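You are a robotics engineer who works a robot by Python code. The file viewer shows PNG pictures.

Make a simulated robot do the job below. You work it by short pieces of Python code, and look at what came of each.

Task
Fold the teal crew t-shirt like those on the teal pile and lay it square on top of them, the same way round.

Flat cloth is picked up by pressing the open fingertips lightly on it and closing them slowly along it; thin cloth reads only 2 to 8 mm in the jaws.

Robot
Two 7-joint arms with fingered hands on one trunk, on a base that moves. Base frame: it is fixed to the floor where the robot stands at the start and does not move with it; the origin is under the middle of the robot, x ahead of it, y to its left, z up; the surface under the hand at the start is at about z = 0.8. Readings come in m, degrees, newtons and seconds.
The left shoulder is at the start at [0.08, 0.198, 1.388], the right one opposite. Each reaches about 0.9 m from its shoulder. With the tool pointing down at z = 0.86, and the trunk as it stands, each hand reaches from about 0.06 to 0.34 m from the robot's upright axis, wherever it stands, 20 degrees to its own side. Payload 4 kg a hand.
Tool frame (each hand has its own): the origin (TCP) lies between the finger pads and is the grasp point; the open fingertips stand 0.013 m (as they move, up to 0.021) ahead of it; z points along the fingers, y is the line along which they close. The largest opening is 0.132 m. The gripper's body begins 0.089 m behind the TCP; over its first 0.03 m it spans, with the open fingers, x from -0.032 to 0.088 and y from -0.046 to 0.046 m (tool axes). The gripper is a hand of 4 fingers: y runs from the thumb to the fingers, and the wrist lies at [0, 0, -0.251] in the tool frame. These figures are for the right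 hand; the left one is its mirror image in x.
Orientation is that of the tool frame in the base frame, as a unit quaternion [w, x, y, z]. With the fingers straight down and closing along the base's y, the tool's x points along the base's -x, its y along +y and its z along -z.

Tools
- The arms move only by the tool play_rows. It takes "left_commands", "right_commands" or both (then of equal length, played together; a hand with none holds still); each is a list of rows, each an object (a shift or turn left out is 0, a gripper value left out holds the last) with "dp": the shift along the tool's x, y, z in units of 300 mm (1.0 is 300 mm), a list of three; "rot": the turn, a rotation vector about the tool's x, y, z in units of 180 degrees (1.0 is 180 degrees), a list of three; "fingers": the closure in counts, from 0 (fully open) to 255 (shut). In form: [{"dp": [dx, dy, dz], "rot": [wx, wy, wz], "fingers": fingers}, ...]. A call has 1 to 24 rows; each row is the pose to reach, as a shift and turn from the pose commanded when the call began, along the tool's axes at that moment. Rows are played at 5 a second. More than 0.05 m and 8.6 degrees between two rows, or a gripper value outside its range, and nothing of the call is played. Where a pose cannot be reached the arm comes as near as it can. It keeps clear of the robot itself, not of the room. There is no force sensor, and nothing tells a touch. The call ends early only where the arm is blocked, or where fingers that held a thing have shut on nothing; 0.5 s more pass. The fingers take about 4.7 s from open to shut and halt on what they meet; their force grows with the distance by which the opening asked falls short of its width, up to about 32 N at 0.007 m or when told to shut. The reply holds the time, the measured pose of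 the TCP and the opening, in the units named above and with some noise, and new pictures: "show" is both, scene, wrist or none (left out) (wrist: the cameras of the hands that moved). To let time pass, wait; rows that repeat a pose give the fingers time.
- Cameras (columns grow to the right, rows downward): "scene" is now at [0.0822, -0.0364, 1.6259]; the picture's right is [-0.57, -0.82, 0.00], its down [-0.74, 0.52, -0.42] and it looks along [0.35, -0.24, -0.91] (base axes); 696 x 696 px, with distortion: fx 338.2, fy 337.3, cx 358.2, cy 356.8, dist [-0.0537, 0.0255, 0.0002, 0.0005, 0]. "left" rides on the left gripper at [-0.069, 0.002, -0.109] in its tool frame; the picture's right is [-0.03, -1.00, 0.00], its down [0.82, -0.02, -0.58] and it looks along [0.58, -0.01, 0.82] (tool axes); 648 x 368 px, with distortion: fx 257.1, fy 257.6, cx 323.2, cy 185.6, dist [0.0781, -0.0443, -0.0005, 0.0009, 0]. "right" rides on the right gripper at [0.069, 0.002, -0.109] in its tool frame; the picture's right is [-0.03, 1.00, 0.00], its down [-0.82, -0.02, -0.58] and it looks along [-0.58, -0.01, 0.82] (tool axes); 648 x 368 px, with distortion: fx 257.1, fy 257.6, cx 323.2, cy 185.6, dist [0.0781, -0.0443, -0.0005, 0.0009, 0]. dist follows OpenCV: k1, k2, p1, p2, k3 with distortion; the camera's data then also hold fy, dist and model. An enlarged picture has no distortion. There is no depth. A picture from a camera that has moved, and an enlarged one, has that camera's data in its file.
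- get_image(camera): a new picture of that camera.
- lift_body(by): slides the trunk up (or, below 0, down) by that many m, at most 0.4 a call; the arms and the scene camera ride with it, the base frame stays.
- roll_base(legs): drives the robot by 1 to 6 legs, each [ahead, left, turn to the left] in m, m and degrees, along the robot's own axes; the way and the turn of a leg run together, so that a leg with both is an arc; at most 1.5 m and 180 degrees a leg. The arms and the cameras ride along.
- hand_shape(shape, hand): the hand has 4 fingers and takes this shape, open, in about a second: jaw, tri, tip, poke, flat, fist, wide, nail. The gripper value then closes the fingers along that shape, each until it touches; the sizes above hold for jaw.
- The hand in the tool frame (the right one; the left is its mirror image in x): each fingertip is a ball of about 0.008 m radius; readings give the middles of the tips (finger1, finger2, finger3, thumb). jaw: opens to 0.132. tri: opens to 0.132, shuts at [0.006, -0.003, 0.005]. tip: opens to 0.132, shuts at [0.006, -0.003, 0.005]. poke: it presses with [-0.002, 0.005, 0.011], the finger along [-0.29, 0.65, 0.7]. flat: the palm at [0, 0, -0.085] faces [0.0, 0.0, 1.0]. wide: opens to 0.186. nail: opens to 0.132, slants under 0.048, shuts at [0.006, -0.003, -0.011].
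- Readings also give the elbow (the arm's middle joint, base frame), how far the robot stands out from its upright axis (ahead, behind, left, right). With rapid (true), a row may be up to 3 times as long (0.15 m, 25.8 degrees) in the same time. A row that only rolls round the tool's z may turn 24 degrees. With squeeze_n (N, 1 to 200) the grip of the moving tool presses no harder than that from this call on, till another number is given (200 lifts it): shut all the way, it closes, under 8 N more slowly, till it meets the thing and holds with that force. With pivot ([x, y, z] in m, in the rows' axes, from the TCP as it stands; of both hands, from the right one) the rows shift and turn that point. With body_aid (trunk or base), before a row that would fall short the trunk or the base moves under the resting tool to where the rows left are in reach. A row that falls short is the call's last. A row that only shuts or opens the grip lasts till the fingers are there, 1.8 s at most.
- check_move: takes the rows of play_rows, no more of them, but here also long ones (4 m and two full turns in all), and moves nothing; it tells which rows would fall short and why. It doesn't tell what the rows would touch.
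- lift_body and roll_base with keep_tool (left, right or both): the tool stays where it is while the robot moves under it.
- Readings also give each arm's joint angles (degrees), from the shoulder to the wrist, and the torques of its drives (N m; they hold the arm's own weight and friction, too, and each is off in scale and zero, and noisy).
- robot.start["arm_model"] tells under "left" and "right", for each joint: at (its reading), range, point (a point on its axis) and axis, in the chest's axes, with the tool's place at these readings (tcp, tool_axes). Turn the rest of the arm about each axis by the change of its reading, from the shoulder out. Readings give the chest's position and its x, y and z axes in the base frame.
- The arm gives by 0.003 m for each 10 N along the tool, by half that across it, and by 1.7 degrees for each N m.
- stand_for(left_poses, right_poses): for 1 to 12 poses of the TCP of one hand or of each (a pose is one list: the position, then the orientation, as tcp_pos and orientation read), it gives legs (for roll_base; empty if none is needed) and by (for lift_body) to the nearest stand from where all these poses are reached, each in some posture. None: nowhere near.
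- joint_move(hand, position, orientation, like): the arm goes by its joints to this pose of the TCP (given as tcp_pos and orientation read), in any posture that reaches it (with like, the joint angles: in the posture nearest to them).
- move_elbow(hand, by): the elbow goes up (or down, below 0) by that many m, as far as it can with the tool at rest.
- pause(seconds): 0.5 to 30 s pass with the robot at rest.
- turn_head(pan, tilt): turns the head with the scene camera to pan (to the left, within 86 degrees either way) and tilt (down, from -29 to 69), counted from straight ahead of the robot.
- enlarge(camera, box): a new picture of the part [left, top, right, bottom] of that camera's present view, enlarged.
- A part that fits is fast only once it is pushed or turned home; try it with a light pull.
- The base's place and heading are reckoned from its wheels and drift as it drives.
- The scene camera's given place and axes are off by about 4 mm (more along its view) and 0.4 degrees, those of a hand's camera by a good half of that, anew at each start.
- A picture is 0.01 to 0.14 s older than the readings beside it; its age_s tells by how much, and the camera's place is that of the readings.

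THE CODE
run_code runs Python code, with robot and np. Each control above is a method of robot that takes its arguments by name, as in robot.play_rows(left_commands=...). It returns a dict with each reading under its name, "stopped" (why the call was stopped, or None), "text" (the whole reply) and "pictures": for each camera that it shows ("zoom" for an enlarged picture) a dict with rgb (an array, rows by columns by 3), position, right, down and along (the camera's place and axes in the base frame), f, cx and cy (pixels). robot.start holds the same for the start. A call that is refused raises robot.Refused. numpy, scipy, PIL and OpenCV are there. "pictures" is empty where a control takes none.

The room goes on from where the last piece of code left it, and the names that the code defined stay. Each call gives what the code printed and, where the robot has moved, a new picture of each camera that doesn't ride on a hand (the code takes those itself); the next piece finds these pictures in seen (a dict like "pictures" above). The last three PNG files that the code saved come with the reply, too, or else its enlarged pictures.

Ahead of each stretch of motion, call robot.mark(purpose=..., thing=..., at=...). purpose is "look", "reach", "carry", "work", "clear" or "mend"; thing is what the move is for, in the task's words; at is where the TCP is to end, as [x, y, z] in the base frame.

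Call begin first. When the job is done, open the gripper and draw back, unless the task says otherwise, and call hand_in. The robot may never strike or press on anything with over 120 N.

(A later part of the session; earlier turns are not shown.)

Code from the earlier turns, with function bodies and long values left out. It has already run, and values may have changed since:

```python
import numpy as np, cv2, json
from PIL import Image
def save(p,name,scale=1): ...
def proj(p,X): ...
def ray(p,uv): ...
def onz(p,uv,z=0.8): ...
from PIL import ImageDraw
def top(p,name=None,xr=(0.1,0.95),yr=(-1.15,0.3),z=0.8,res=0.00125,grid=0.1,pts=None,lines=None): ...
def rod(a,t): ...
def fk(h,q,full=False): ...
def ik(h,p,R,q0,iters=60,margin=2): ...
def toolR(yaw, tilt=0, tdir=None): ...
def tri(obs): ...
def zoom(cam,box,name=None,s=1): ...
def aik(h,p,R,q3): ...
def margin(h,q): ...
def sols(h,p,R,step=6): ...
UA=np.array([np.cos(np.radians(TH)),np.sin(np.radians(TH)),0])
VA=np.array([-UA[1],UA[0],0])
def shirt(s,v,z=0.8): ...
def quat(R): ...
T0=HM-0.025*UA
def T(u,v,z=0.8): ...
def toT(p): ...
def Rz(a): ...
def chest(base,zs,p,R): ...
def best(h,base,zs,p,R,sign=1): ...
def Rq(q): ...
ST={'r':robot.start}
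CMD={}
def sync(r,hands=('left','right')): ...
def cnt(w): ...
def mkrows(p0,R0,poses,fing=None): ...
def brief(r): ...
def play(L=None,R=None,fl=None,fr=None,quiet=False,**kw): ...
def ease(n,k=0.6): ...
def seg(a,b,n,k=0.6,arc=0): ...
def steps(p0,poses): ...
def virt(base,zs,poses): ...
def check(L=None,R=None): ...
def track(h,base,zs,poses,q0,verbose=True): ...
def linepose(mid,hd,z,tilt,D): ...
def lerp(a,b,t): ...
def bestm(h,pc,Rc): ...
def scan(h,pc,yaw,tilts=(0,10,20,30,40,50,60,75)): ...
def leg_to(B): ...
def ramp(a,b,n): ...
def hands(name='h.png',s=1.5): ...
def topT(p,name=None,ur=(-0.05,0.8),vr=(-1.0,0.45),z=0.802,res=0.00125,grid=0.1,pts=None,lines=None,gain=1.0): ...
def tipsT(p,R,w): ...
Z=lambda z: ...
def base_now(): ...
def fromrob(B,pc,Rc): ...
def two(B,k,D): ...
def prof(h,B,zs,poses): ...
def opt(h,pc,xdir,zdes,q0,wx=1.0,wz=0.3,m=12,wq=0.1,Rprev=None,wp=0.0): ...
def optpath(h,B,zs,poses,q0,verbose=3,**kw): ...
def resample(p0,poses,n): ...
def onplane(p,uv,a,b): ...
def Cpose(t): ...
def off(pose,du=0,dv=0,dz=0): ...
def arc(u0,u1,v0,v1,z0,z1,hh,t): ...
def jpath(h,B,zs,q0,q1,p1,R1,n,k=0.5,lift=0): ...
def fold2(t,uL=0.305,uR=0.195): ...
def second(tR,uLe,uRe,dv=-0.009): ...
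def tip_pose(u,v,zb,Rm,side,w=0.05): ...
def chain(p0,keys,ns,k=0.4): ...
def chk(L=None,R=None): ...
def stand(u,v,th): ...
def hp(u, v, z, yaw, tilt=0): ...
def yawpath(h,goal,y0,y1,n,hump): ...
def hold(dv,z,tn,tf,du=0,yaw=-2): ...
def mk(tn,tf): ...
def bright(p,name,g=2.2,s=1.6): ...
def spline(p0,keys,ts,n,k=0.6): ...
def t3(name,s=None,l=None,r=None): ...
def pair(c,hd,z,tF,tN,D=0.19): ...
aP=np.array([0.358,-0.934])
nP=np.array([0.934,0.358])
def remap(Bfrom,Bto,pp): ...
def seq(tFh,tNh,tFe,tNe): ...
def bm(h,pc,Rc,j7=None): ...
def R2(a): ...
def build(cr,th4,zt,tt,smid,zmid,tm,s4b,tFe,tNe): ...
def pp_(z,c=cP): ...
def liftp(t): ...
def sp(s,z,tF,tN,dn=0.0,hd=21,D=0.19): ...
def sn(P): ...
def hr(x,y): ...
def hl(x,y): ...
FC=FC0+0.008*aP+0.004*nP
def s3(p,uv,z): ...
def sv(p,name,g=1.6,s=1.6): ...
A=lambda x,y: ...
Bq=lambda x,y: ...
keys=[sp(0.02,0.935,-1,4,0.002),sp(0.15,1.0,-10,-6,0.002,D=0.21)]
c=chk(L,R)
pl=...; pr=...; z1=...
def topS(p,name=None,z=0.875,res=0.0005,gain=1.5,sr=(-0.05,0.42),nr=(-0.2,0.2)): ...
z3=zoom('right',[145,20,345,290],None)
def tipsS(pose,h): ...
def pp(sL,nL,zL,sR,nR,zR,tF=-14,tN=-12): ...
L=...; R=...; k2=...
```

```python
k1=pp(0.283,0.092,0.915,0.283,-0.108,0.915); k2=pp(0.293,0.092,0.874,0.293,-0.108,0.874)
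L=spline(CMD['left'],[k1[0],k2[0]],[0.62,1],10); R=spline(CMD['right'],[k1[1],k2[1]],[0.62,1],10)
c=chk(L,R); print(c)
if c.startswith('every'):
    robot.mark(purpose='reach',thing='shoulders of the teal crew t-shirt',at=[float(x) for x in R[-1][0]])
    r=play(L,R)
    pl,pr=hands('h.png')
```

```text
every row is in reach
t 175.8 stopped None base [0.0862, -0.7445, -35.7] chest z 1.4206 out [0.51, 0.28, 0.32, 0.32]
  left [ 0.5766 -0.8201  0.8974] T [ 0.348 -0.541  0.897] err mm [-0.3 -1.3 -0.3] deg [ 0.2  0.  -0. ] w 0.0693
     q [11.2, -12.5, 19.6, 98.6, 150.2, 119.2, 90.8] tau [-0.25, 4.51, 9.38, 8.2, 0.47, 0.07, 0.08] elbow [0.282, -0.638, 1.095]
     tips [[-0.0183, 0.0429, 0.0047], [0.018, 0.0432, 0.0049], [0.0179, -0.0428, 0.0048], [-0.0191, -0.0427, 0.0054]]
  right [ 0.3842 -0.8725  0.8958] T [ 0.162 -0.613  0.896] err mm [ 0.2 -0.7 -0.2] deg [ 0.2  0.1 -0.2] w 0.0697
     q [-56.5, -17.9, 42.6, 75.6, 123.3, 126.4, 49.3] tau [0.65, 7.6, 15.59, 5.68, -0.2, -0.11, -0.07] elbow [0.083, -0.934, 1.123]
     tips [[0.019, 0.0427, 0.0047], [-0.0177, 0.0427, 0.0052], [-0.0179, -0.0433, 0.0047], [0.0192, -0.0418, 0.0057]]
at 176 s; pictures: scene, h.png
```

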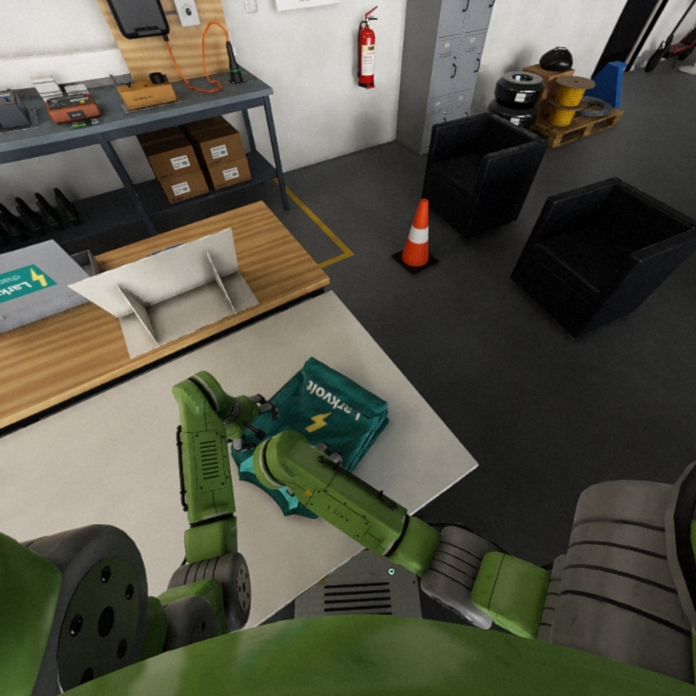

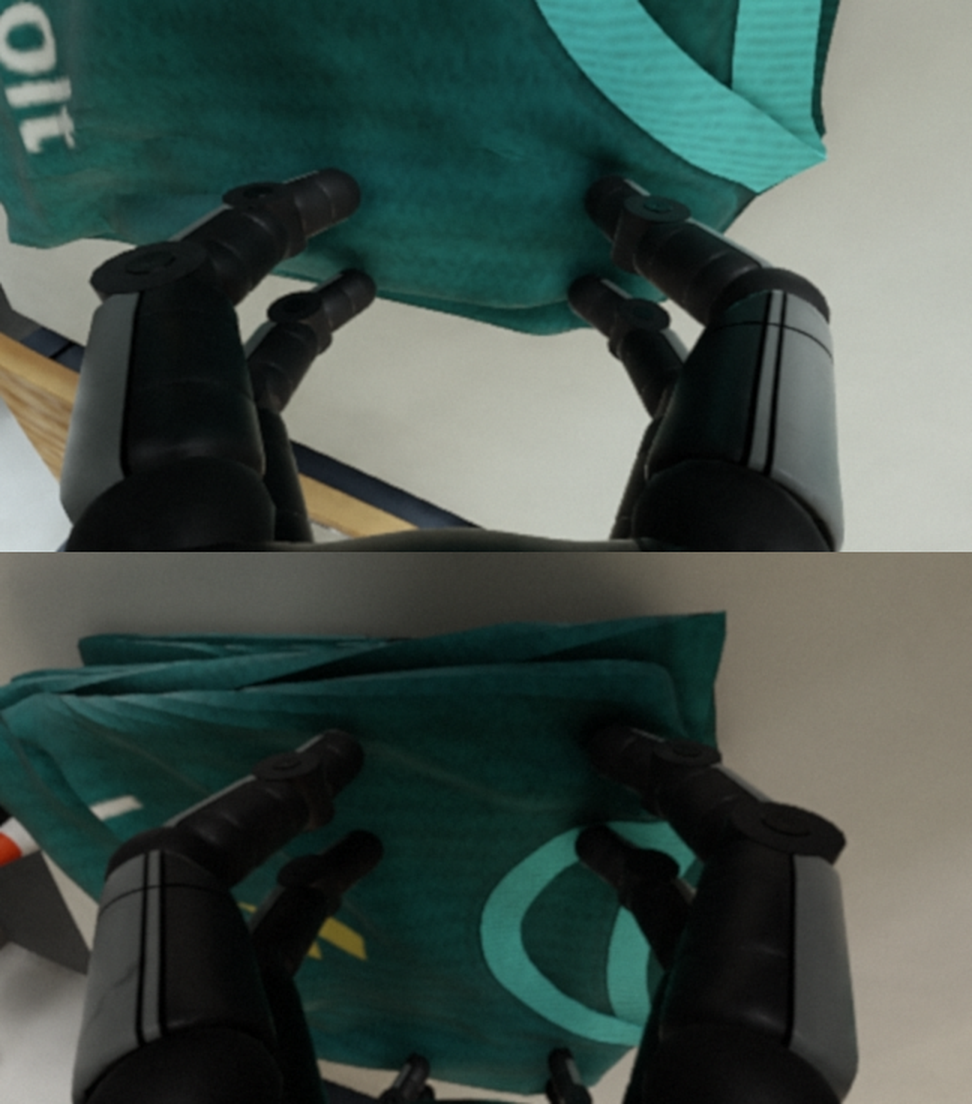

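```python
zc={'left':0.874,'right':0.874}; done={'left':False,'right':False}
r=ST['r']; e0={h:(r[h+'_tcp_pos'][2]-CMD[h][0][2]) for h in zc}
for it in range(6):
    for h in zc:
        if not done[h]: zc[h]-=0.003
    k=pp(0.293,0.092,zc['left'],0.293,-0.108,zc['right'])
    r=play([k[0]],[k[1]],quiet=True)
    for h in zc:
        e=r[h+'_tcp_pos'][2]-CMD[h][0][2]-e0[h]
        print(h,round(zc[h],4),'err',round(e*1000,1),'tau',r[h+'_joint torques'],np.array(r[h+'_fingertips'])[:,1:].round(4).tolist())
        if e>0.0008: done[h]=True
    if all(done.values()) or r['stopped']: break
pl,pr=hands('h.png')
z1=zoom('scene',[225,335,415,525],'z1.png')
```

```text
left 0.871 err 0.1 tau [0.49, 4.28, 9.97, 8.87, 0.36, 0.08, 0.03] [[0.0429, 0.0047], [0.0432, 0.0049], [-0.0428, 0.0048], [-0.0419, 0.0056]]
right 0.871 err 0.3 tau [1.01, 7.23, 15.52, 5.69, -0.19, -0.12, -0.07] [[0.0427, 0.0047], [0.0427, 0.0052], [-0.0433, 0.0047], [-0.0418, 0.0057]]
left 0.868 err 0.3 tau [0.91, 3.36, 9.14, 8.07, 0.27, 0.23, 0.02] [[0.0429, 0.0047], [0.0432, 0.0049], [-0.0428, 0.0048], [-0.0419, 0.0056]]
right 0.868 err 0.8 tau [0.59, 7.29, 14.69, 5.13, -0.13, -0.13, -0.08] [[0.0427, 0.0047], [0.0427, 0.0052], [-0.0433, 0.0047], [-0.0418, 0.0057]]
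left 0.865 err 1.9 tau [0.08, 3.46, 8.14, 6.72, 0.27, 0.33, 0.08] [[0.0429, 0.0047], [0.0432, 0.0049], [-0.0428, 0.0048], [-0.0419, 0.0056]]
right 0.865 err 2.1 tau [1.2, 6.53, 13.05, 4.53, -0.07, -0.15, -0.06] [[0.0416, 0.0044], [0.0427, 0.0052], [-0.0433, 0.0047], [-0.0418, 0.0057]]
at 179 s; pictures: scene, h.png, z1.png
```

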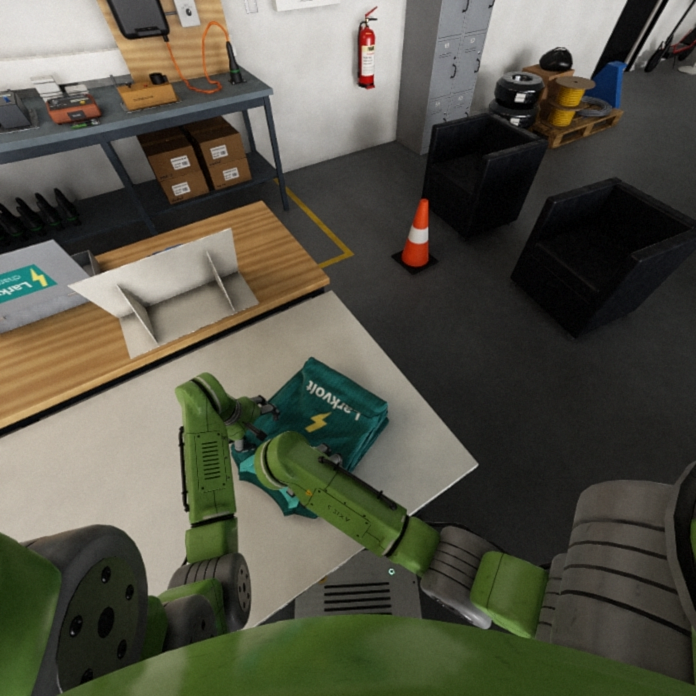

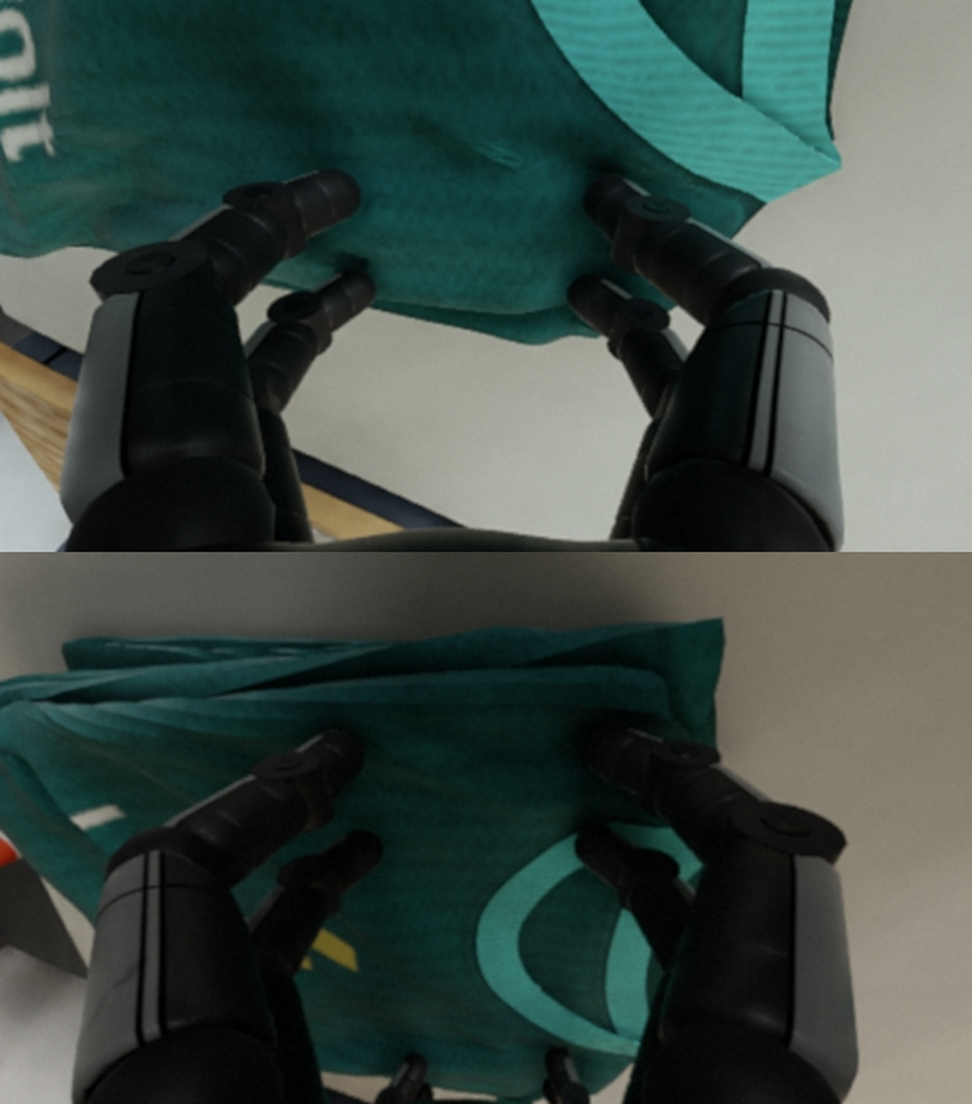

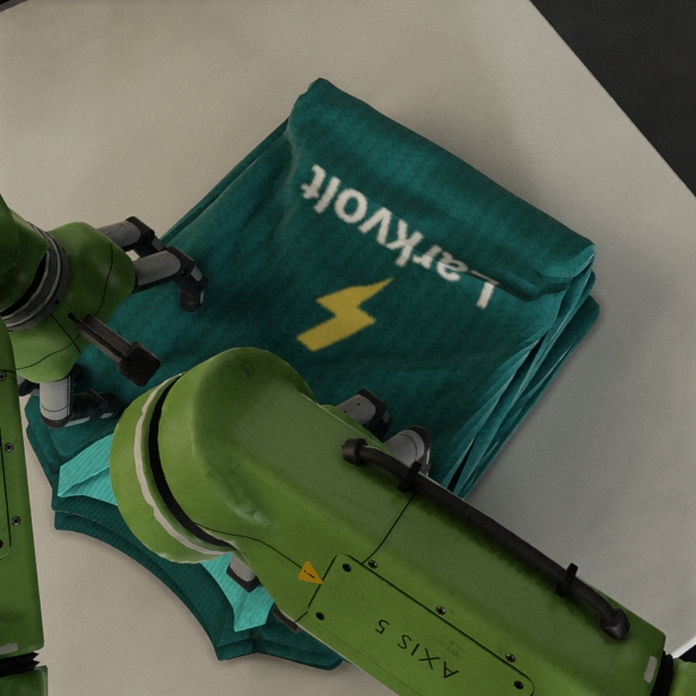

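```python
K=[pp(0.293+0.018*t,0.092+0.004*t,0.8661,0.293+0.018*t,-0.108+0.004*t,0.8666) for t in ease(5)]
robot.mark(purpose='work',thing='smooth the teal crew t-shirt square on the pile',at=[float(x) for x in K[-1][1][0]])
r=play([k[0] for k in K],[k[1] for k in K])
z1o=z1
pl,pr=hands('h.png')
z1=zoom('scene',[225,335,415,525],'z1.png')
```

```text
t 180.2 stopped None base [0.0862, -0.7445, -35.7] chest z 1.4206 out [0.5, 0.28, 0.33, 0.32]
  left [ 0.5762 -0.8022  0.8894] T [ 0.346 -0.523  0.889] err mm [ 0.3 -1.6 -0.3] deg [ 0.2  0.  -0. ] w 0.0705
     q [14.2, -13.7, 19.0, 98.9, 151.4, 118.0, 88.4] tau [0.44, 3.9, 9.92, 9.04, 0.27, 0.08, 0.04] elbow [0.275, -0.634, 1.094]
     tips [[-0.0183, 0.0429, 0.0047], [0.018, 0.0432, 0.0049], [0.0179, -0.0442, 0.005], [-0.0191, -0.0432, 0.0054]]
  right [ 0.3823 -0.8534  0.8888] T [ 0.159 -0.594  0.889] err mm [-0.1 -0.3  0.2] deg [ 0.2  0.1 -0.2] w 0.0699
     q [-59.5, -16.0, 40.9, 74.4, 123.8, 125.8, 52.8] tau [0.47, 7.28, 15.07, 5.57, 0.13, -0.03, -0.06] elbow [0.087, -0.929, 1.122]
     tips [[0.0185, 0.0427, 0.0047], [-0.0177, 0.0427, 0.0052], [-0.0179, -0.0433, 0.0047], [0.0192, -0.0418, 0.0057]]
at 180 s; pictures: scene, h.png, z1.png
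```

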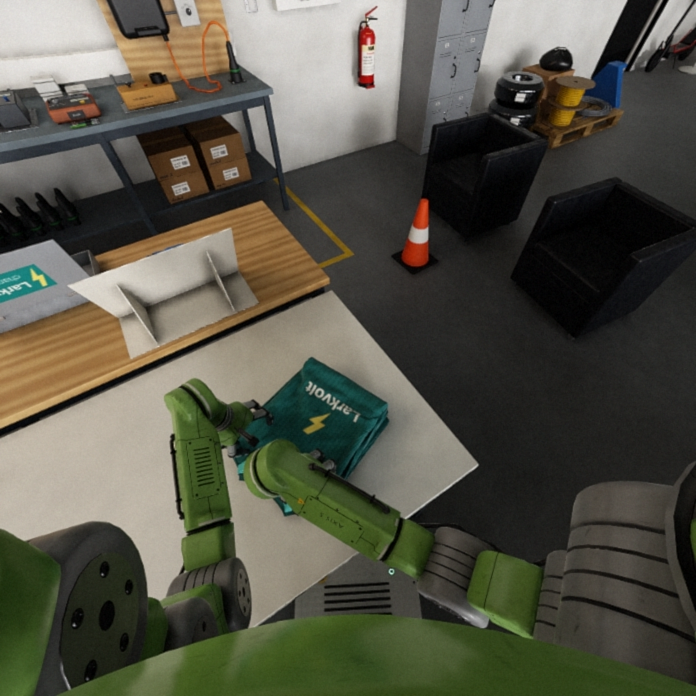

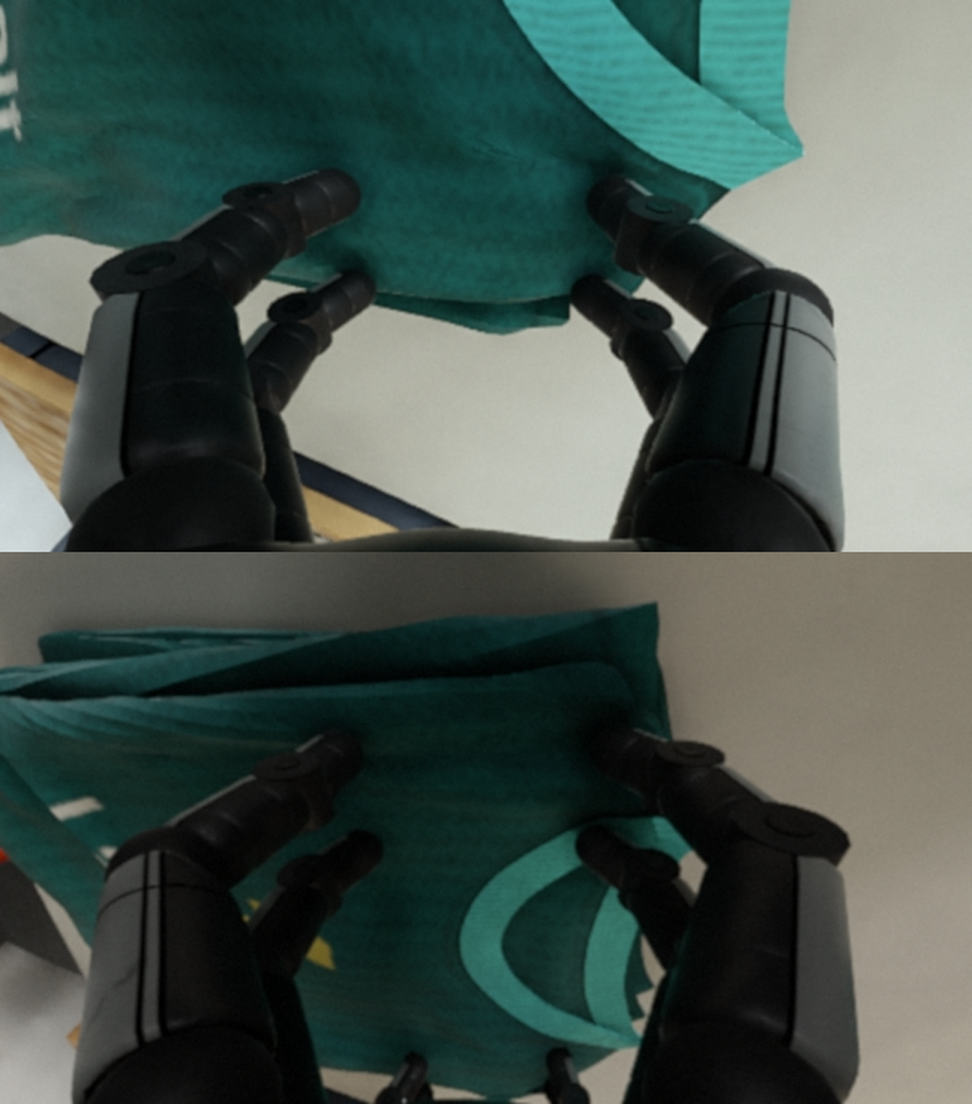

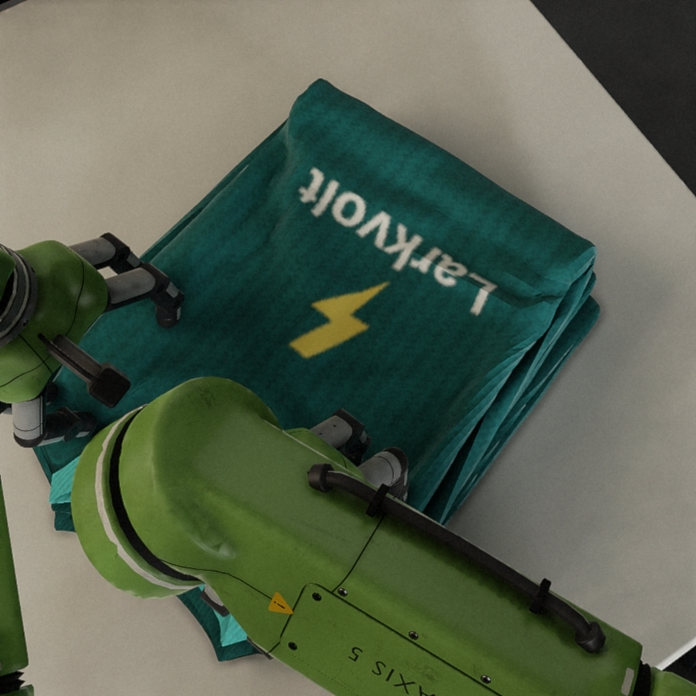

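```python
K=[pp(0.311+0.011*t,0.096+0.001*t,0.864-0.002*t,0.311+0.011*t,-0.104+0.001*t,0.8648-0.002*t) for t in [0.05,0.35,0.72,1.0]]
robot.mark(purpose='work',thing='smooth the teal crew t-shirt square on the pile',at=[float(x) for x in K[-1][1][0]])
r=play([k[0] for k in K],[k[1] for k in K])
pl,pr=hands('h.png')
z1=zoom('scene',[225,335,415,525],'z1.png')
```

```text
t 181.5 stopped None base [0.0862, -0.7445, -35.7] chest z 1.4206 out [0.49, 0.28, 0.34, 0.32]
  left [ 0.5743 -0.793   0.8857] T [ 0.343 -0.514  0.886] err mm [-0.1 -2.1  0. ] deg [ 0.2  0.  -0. ] w 0.0693
     q [15.7, -14.5, 18.8, 99.3, 151.9, 117.5, 87.1] tau [0.42, 3.78, 9.31, 8.2, -0.01, 0.17, 0.06] elbow [0.27, -0.632, 1.093]
     tips [[-0.0183, 0.0429, 0.0047], [0.018, 0.0432, 0.0049], [0.0179, -0.0429, 0.0045], [-0.0191, -0.0432, 0.0054]]
  right [ 0.3815 -0.8437  0.886 ] T [ 0.157 -0.584  0.886] err mm [ 0.5 -1.1  1.2] deg [ 0.3  0.1 -0.2] w 0.0692
     q [-60.8, -15.0, 40.1, 73.7, 124.1, 125.5, 54.4] tau [-0.03, 7.31, 13.93, 5.18, 0.26, 0.03, 0.02] elbow [0.09, -0.926, 1.122]
     tips [[0.0178, 0.042, 0.0051], [-0.0179, 0.0424, 0.0046], [-0.0179, -0.0433, 0.0047], [0.0192, -0.0418, 0.0057]]
at 182 s; pictures: scene, h.png, z1.png
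```

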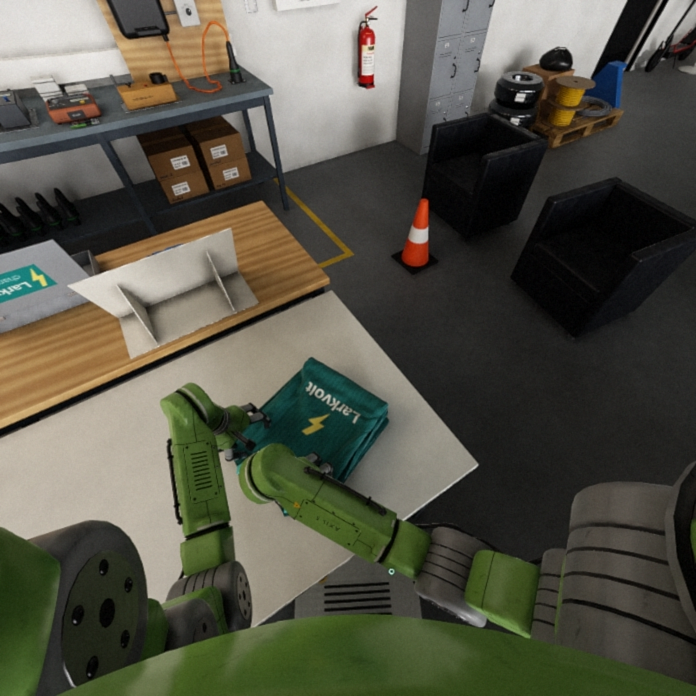

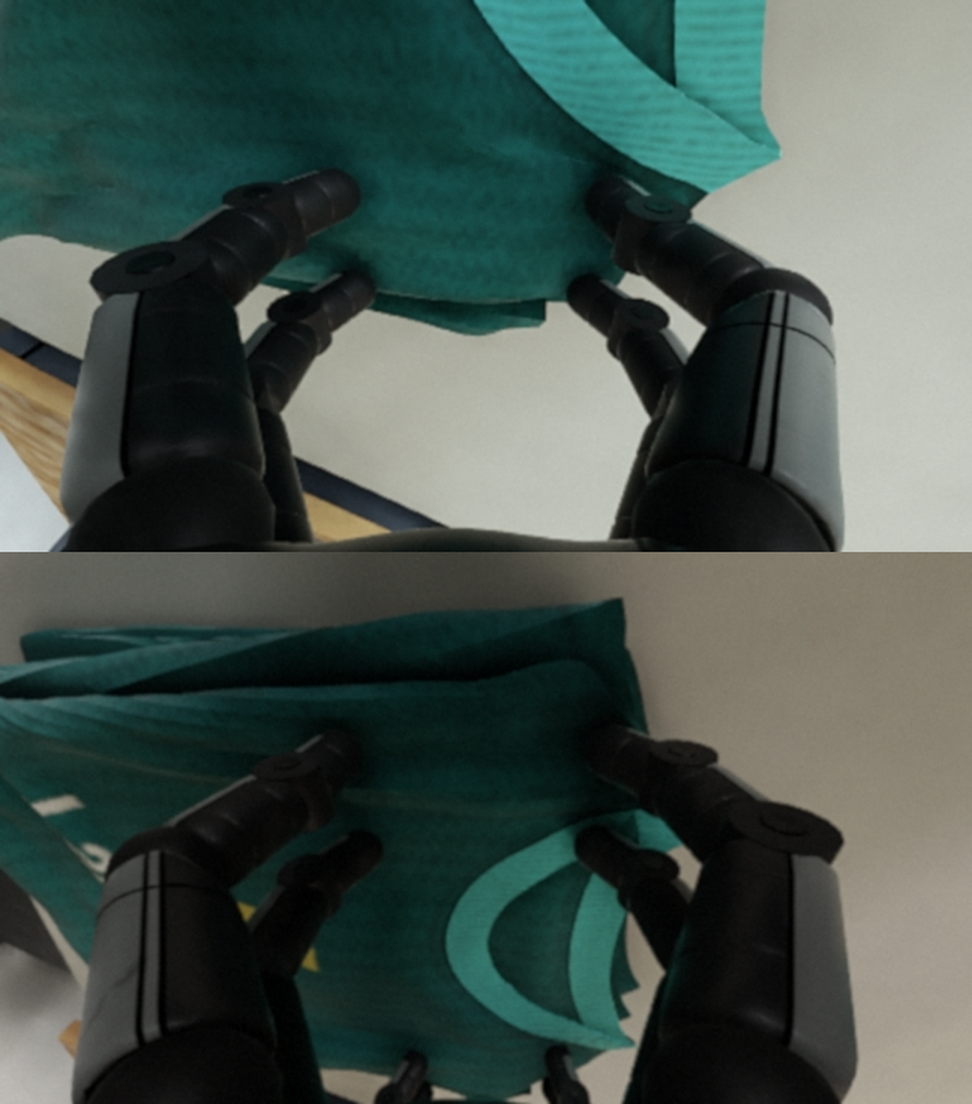

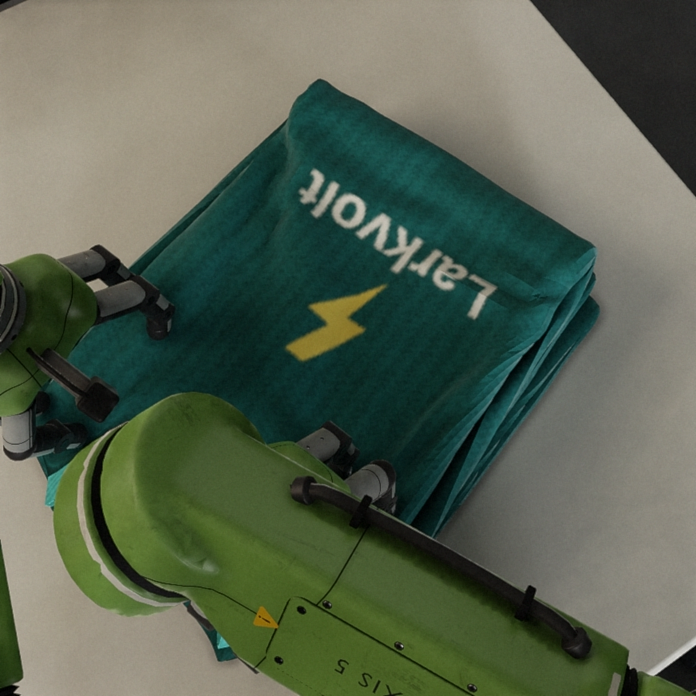

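```python
def rz(R,a): return Rz(a)@R
cl,cr=CMD['left'],CMD['right']
best=None
for (uL,vL,aL),(uR,vR,aR) in [((0.32,-0.27,0),(0.0,-0.90,-25)),((0.32,-0.30,0),(0.02,-0.88,0)),((0.34,-0.32,15),(0.02,-0.88,-40))]:
    kL=[(cl[0]+np.array([0,0,0.045]),cl[1]),(T(uL,vL,1.03),rz(cl[1],aL))]
    kR=[(cr[0]+np.array([0,0,0.045]),cr[1]),(T(uR,vR,1.04),rz(cr[1],aR))]
    L=spline(cl,kL,[0.22,1],16); R=spline(cr,kR,[0.22,1],16)
    c=chk(L,R); print(c[:400])
    if c.startswith('every'): best=(L,R); break
if best:
    L,R=best
    print([sn(p[0]).tolist() for p in R[:9]])
    f=[120]*3+[int(x) for x in np.linspace(120,0,13)]
    robot.mark(purpose='clear',thing='teal crew t-shirt on the teal pile',at=[float(x) for x in R[-1][0]])
    r=play(L,R,f,f)
    z1=zoom('scene',[205,335,415,545],'z1.png')
    sv(z1,'z1.png',1.5,1.4)
    topS(z1,'t1.png',z=0.872,gain=1.5)
    pl,pr=hands('h.png')
```

```text
every row is in reach
[[0.2812, -0.1026, 0.8917], [0.2812, -0.1026, 0.9013], [0.2812, -0.1026, 0.9128], [0.2812, -0.1026, 0.9251], [0.2803, -0.1036, 0.9374], [0.2745, -0.1099, 0.9502], [0.2631, -0.1223, 0.9633], [0.246, -0.1407, 0.9762], [0.2238, -0.1647, 0.9885]]
t 186.8 stopped None base [0.0862, -0.7445, -35.7] chest z 1.4232 out [0.38, 0.28, 0.54, 0.35]
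  left [ 0.5762 -0.5493  1.0298] T [ 0.32  -0.271  1.03 ] err mm [ 0.  -1.4 -0.2] deg [ 0.1  0.  -0. ] w 0.1321
     q [60.5, -32.9, 69.6, 80.1, 120.4, 164.9, 11.9] tau [0.07, 4.19, 12.51, 7.91, 0.38, 0.27, 0.06] elbow [0.298, -0.614, 1.169]
     tips [[-0.0177, 0.0741, 0.0059], [0.0178, 0.0747, 0.0054], [0.0182, -0.0743, 0.0051], [-0.0191, -0.0738, 0.004]]
  right [ 0.193  -1.1426  1.0395] T [-0.    -0.901  1.04 ] err mm [-0.1 -0.9 -0.5] deg [ 0.2 -0.1  0.3] w 0.1317
     q [5.1, -58.3, 70.7, 104.7, 112.8, 143.5, -1.8] tau [1.1, 1.97, 13.46, 5.37, -0.12, -0.23, -0.09] elbow [-0.019, -0.906, 1.179]
     tips [[0.0174, 0.0742, 0.0049], [-0.0184, 0.0741, 0.0055], [-0.0183, -0.0746, 0.0053], [0.0189, -0.0751, 0.0051]]
at 187 s; pictures: scene, z1.png, t1.png, h.png
```

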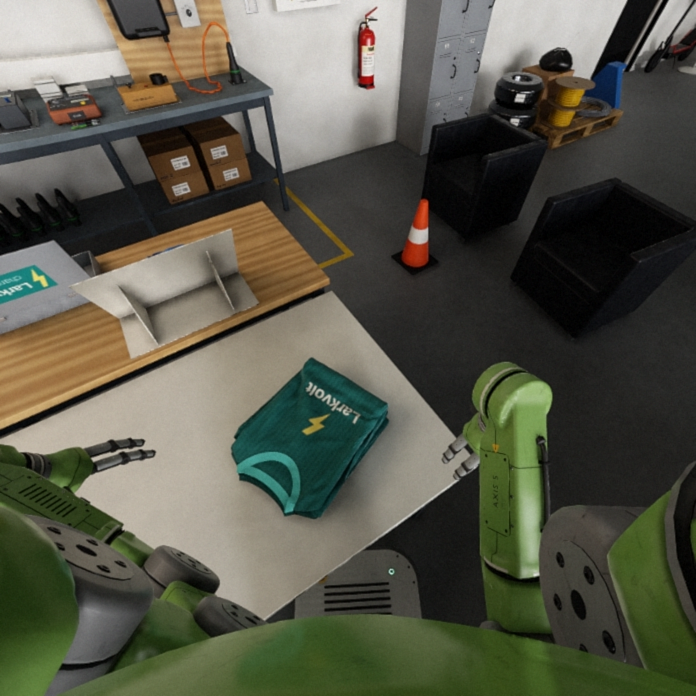

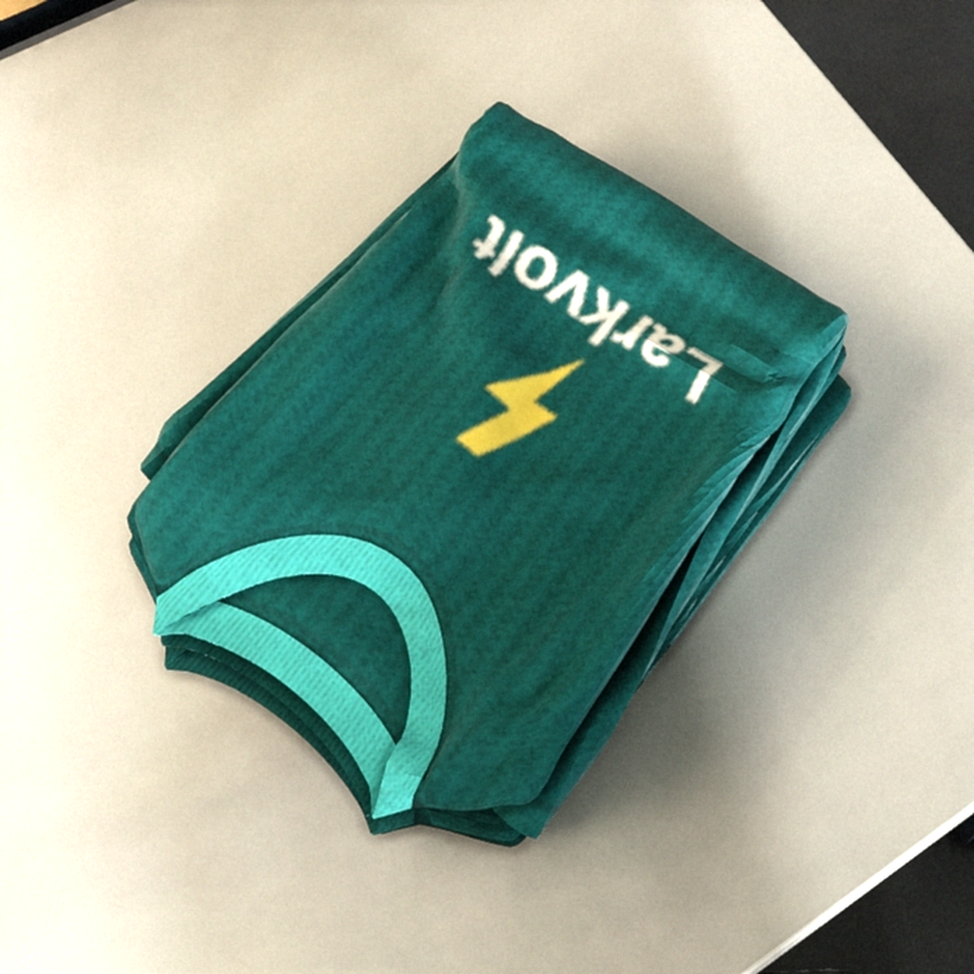

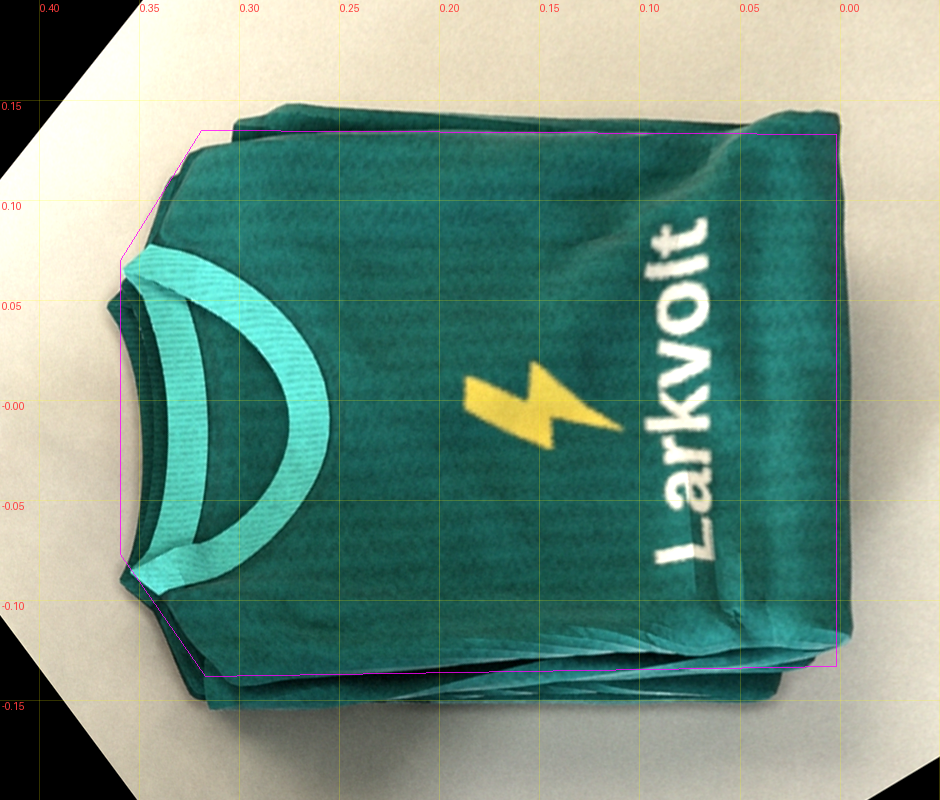

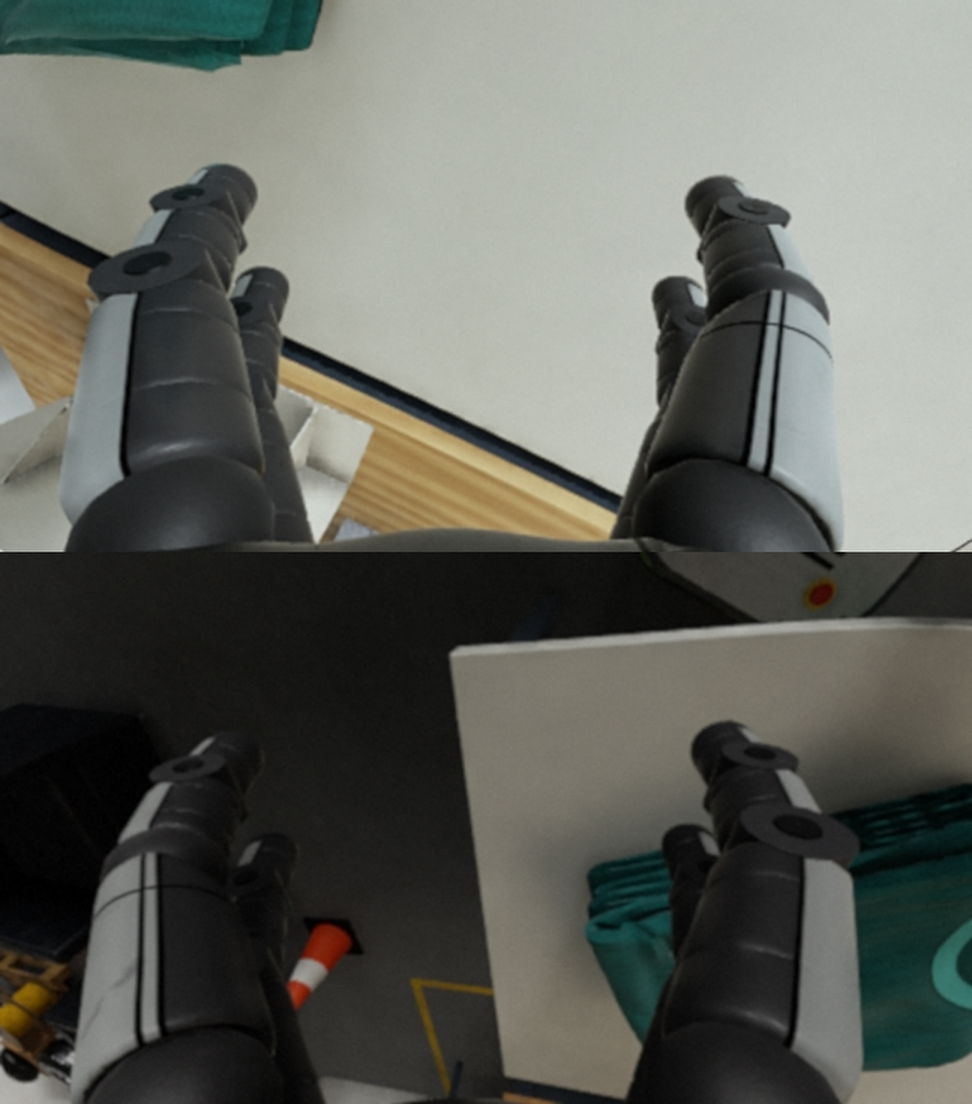

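```python
z3=zoom('right',[380,140,648,368],None); sv(z3,'z3.png',2.0,1.8)
z4=zoom('scene',[310,390,400,480],None); sv(z4,'z4.png',1.7,1.3)
```

```text
at 187 s; pictures: z3.png, z4.png
```

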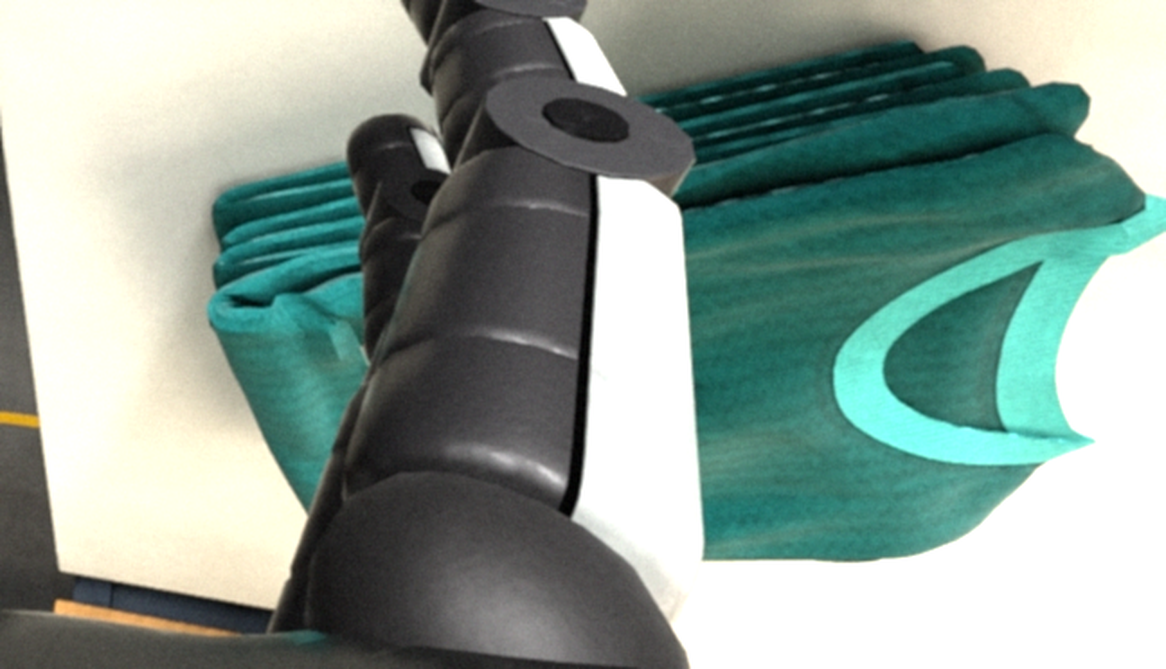

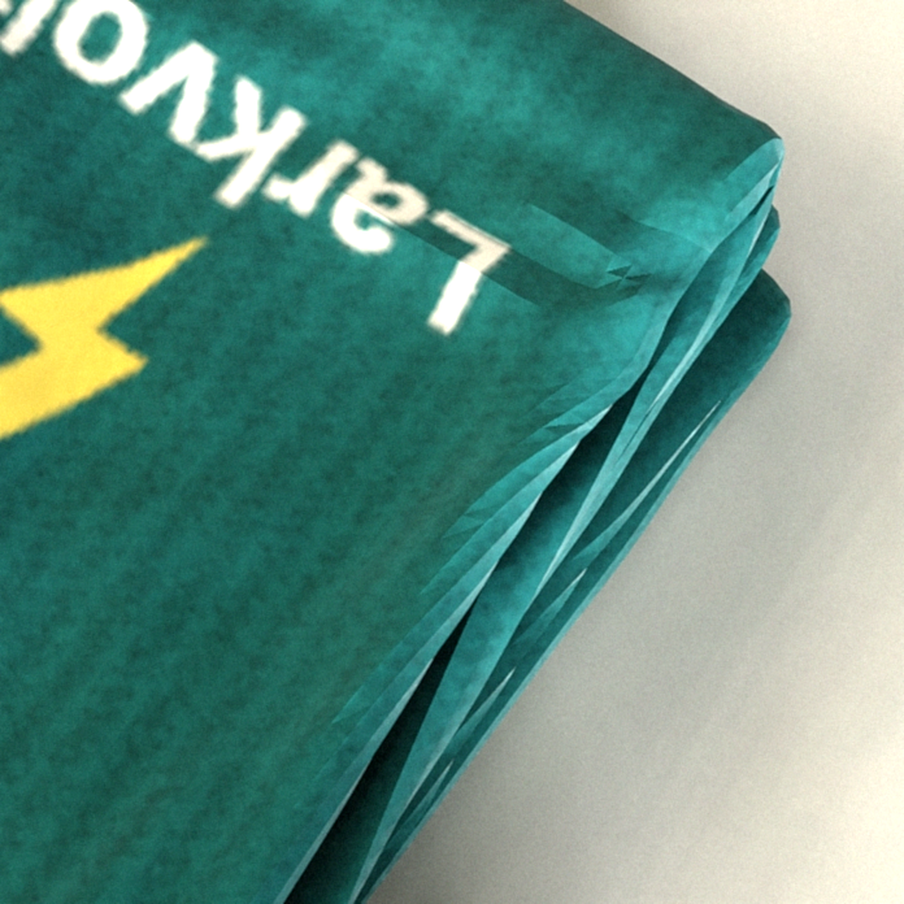

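Request:
hand_in()

```text
Handed in.
```

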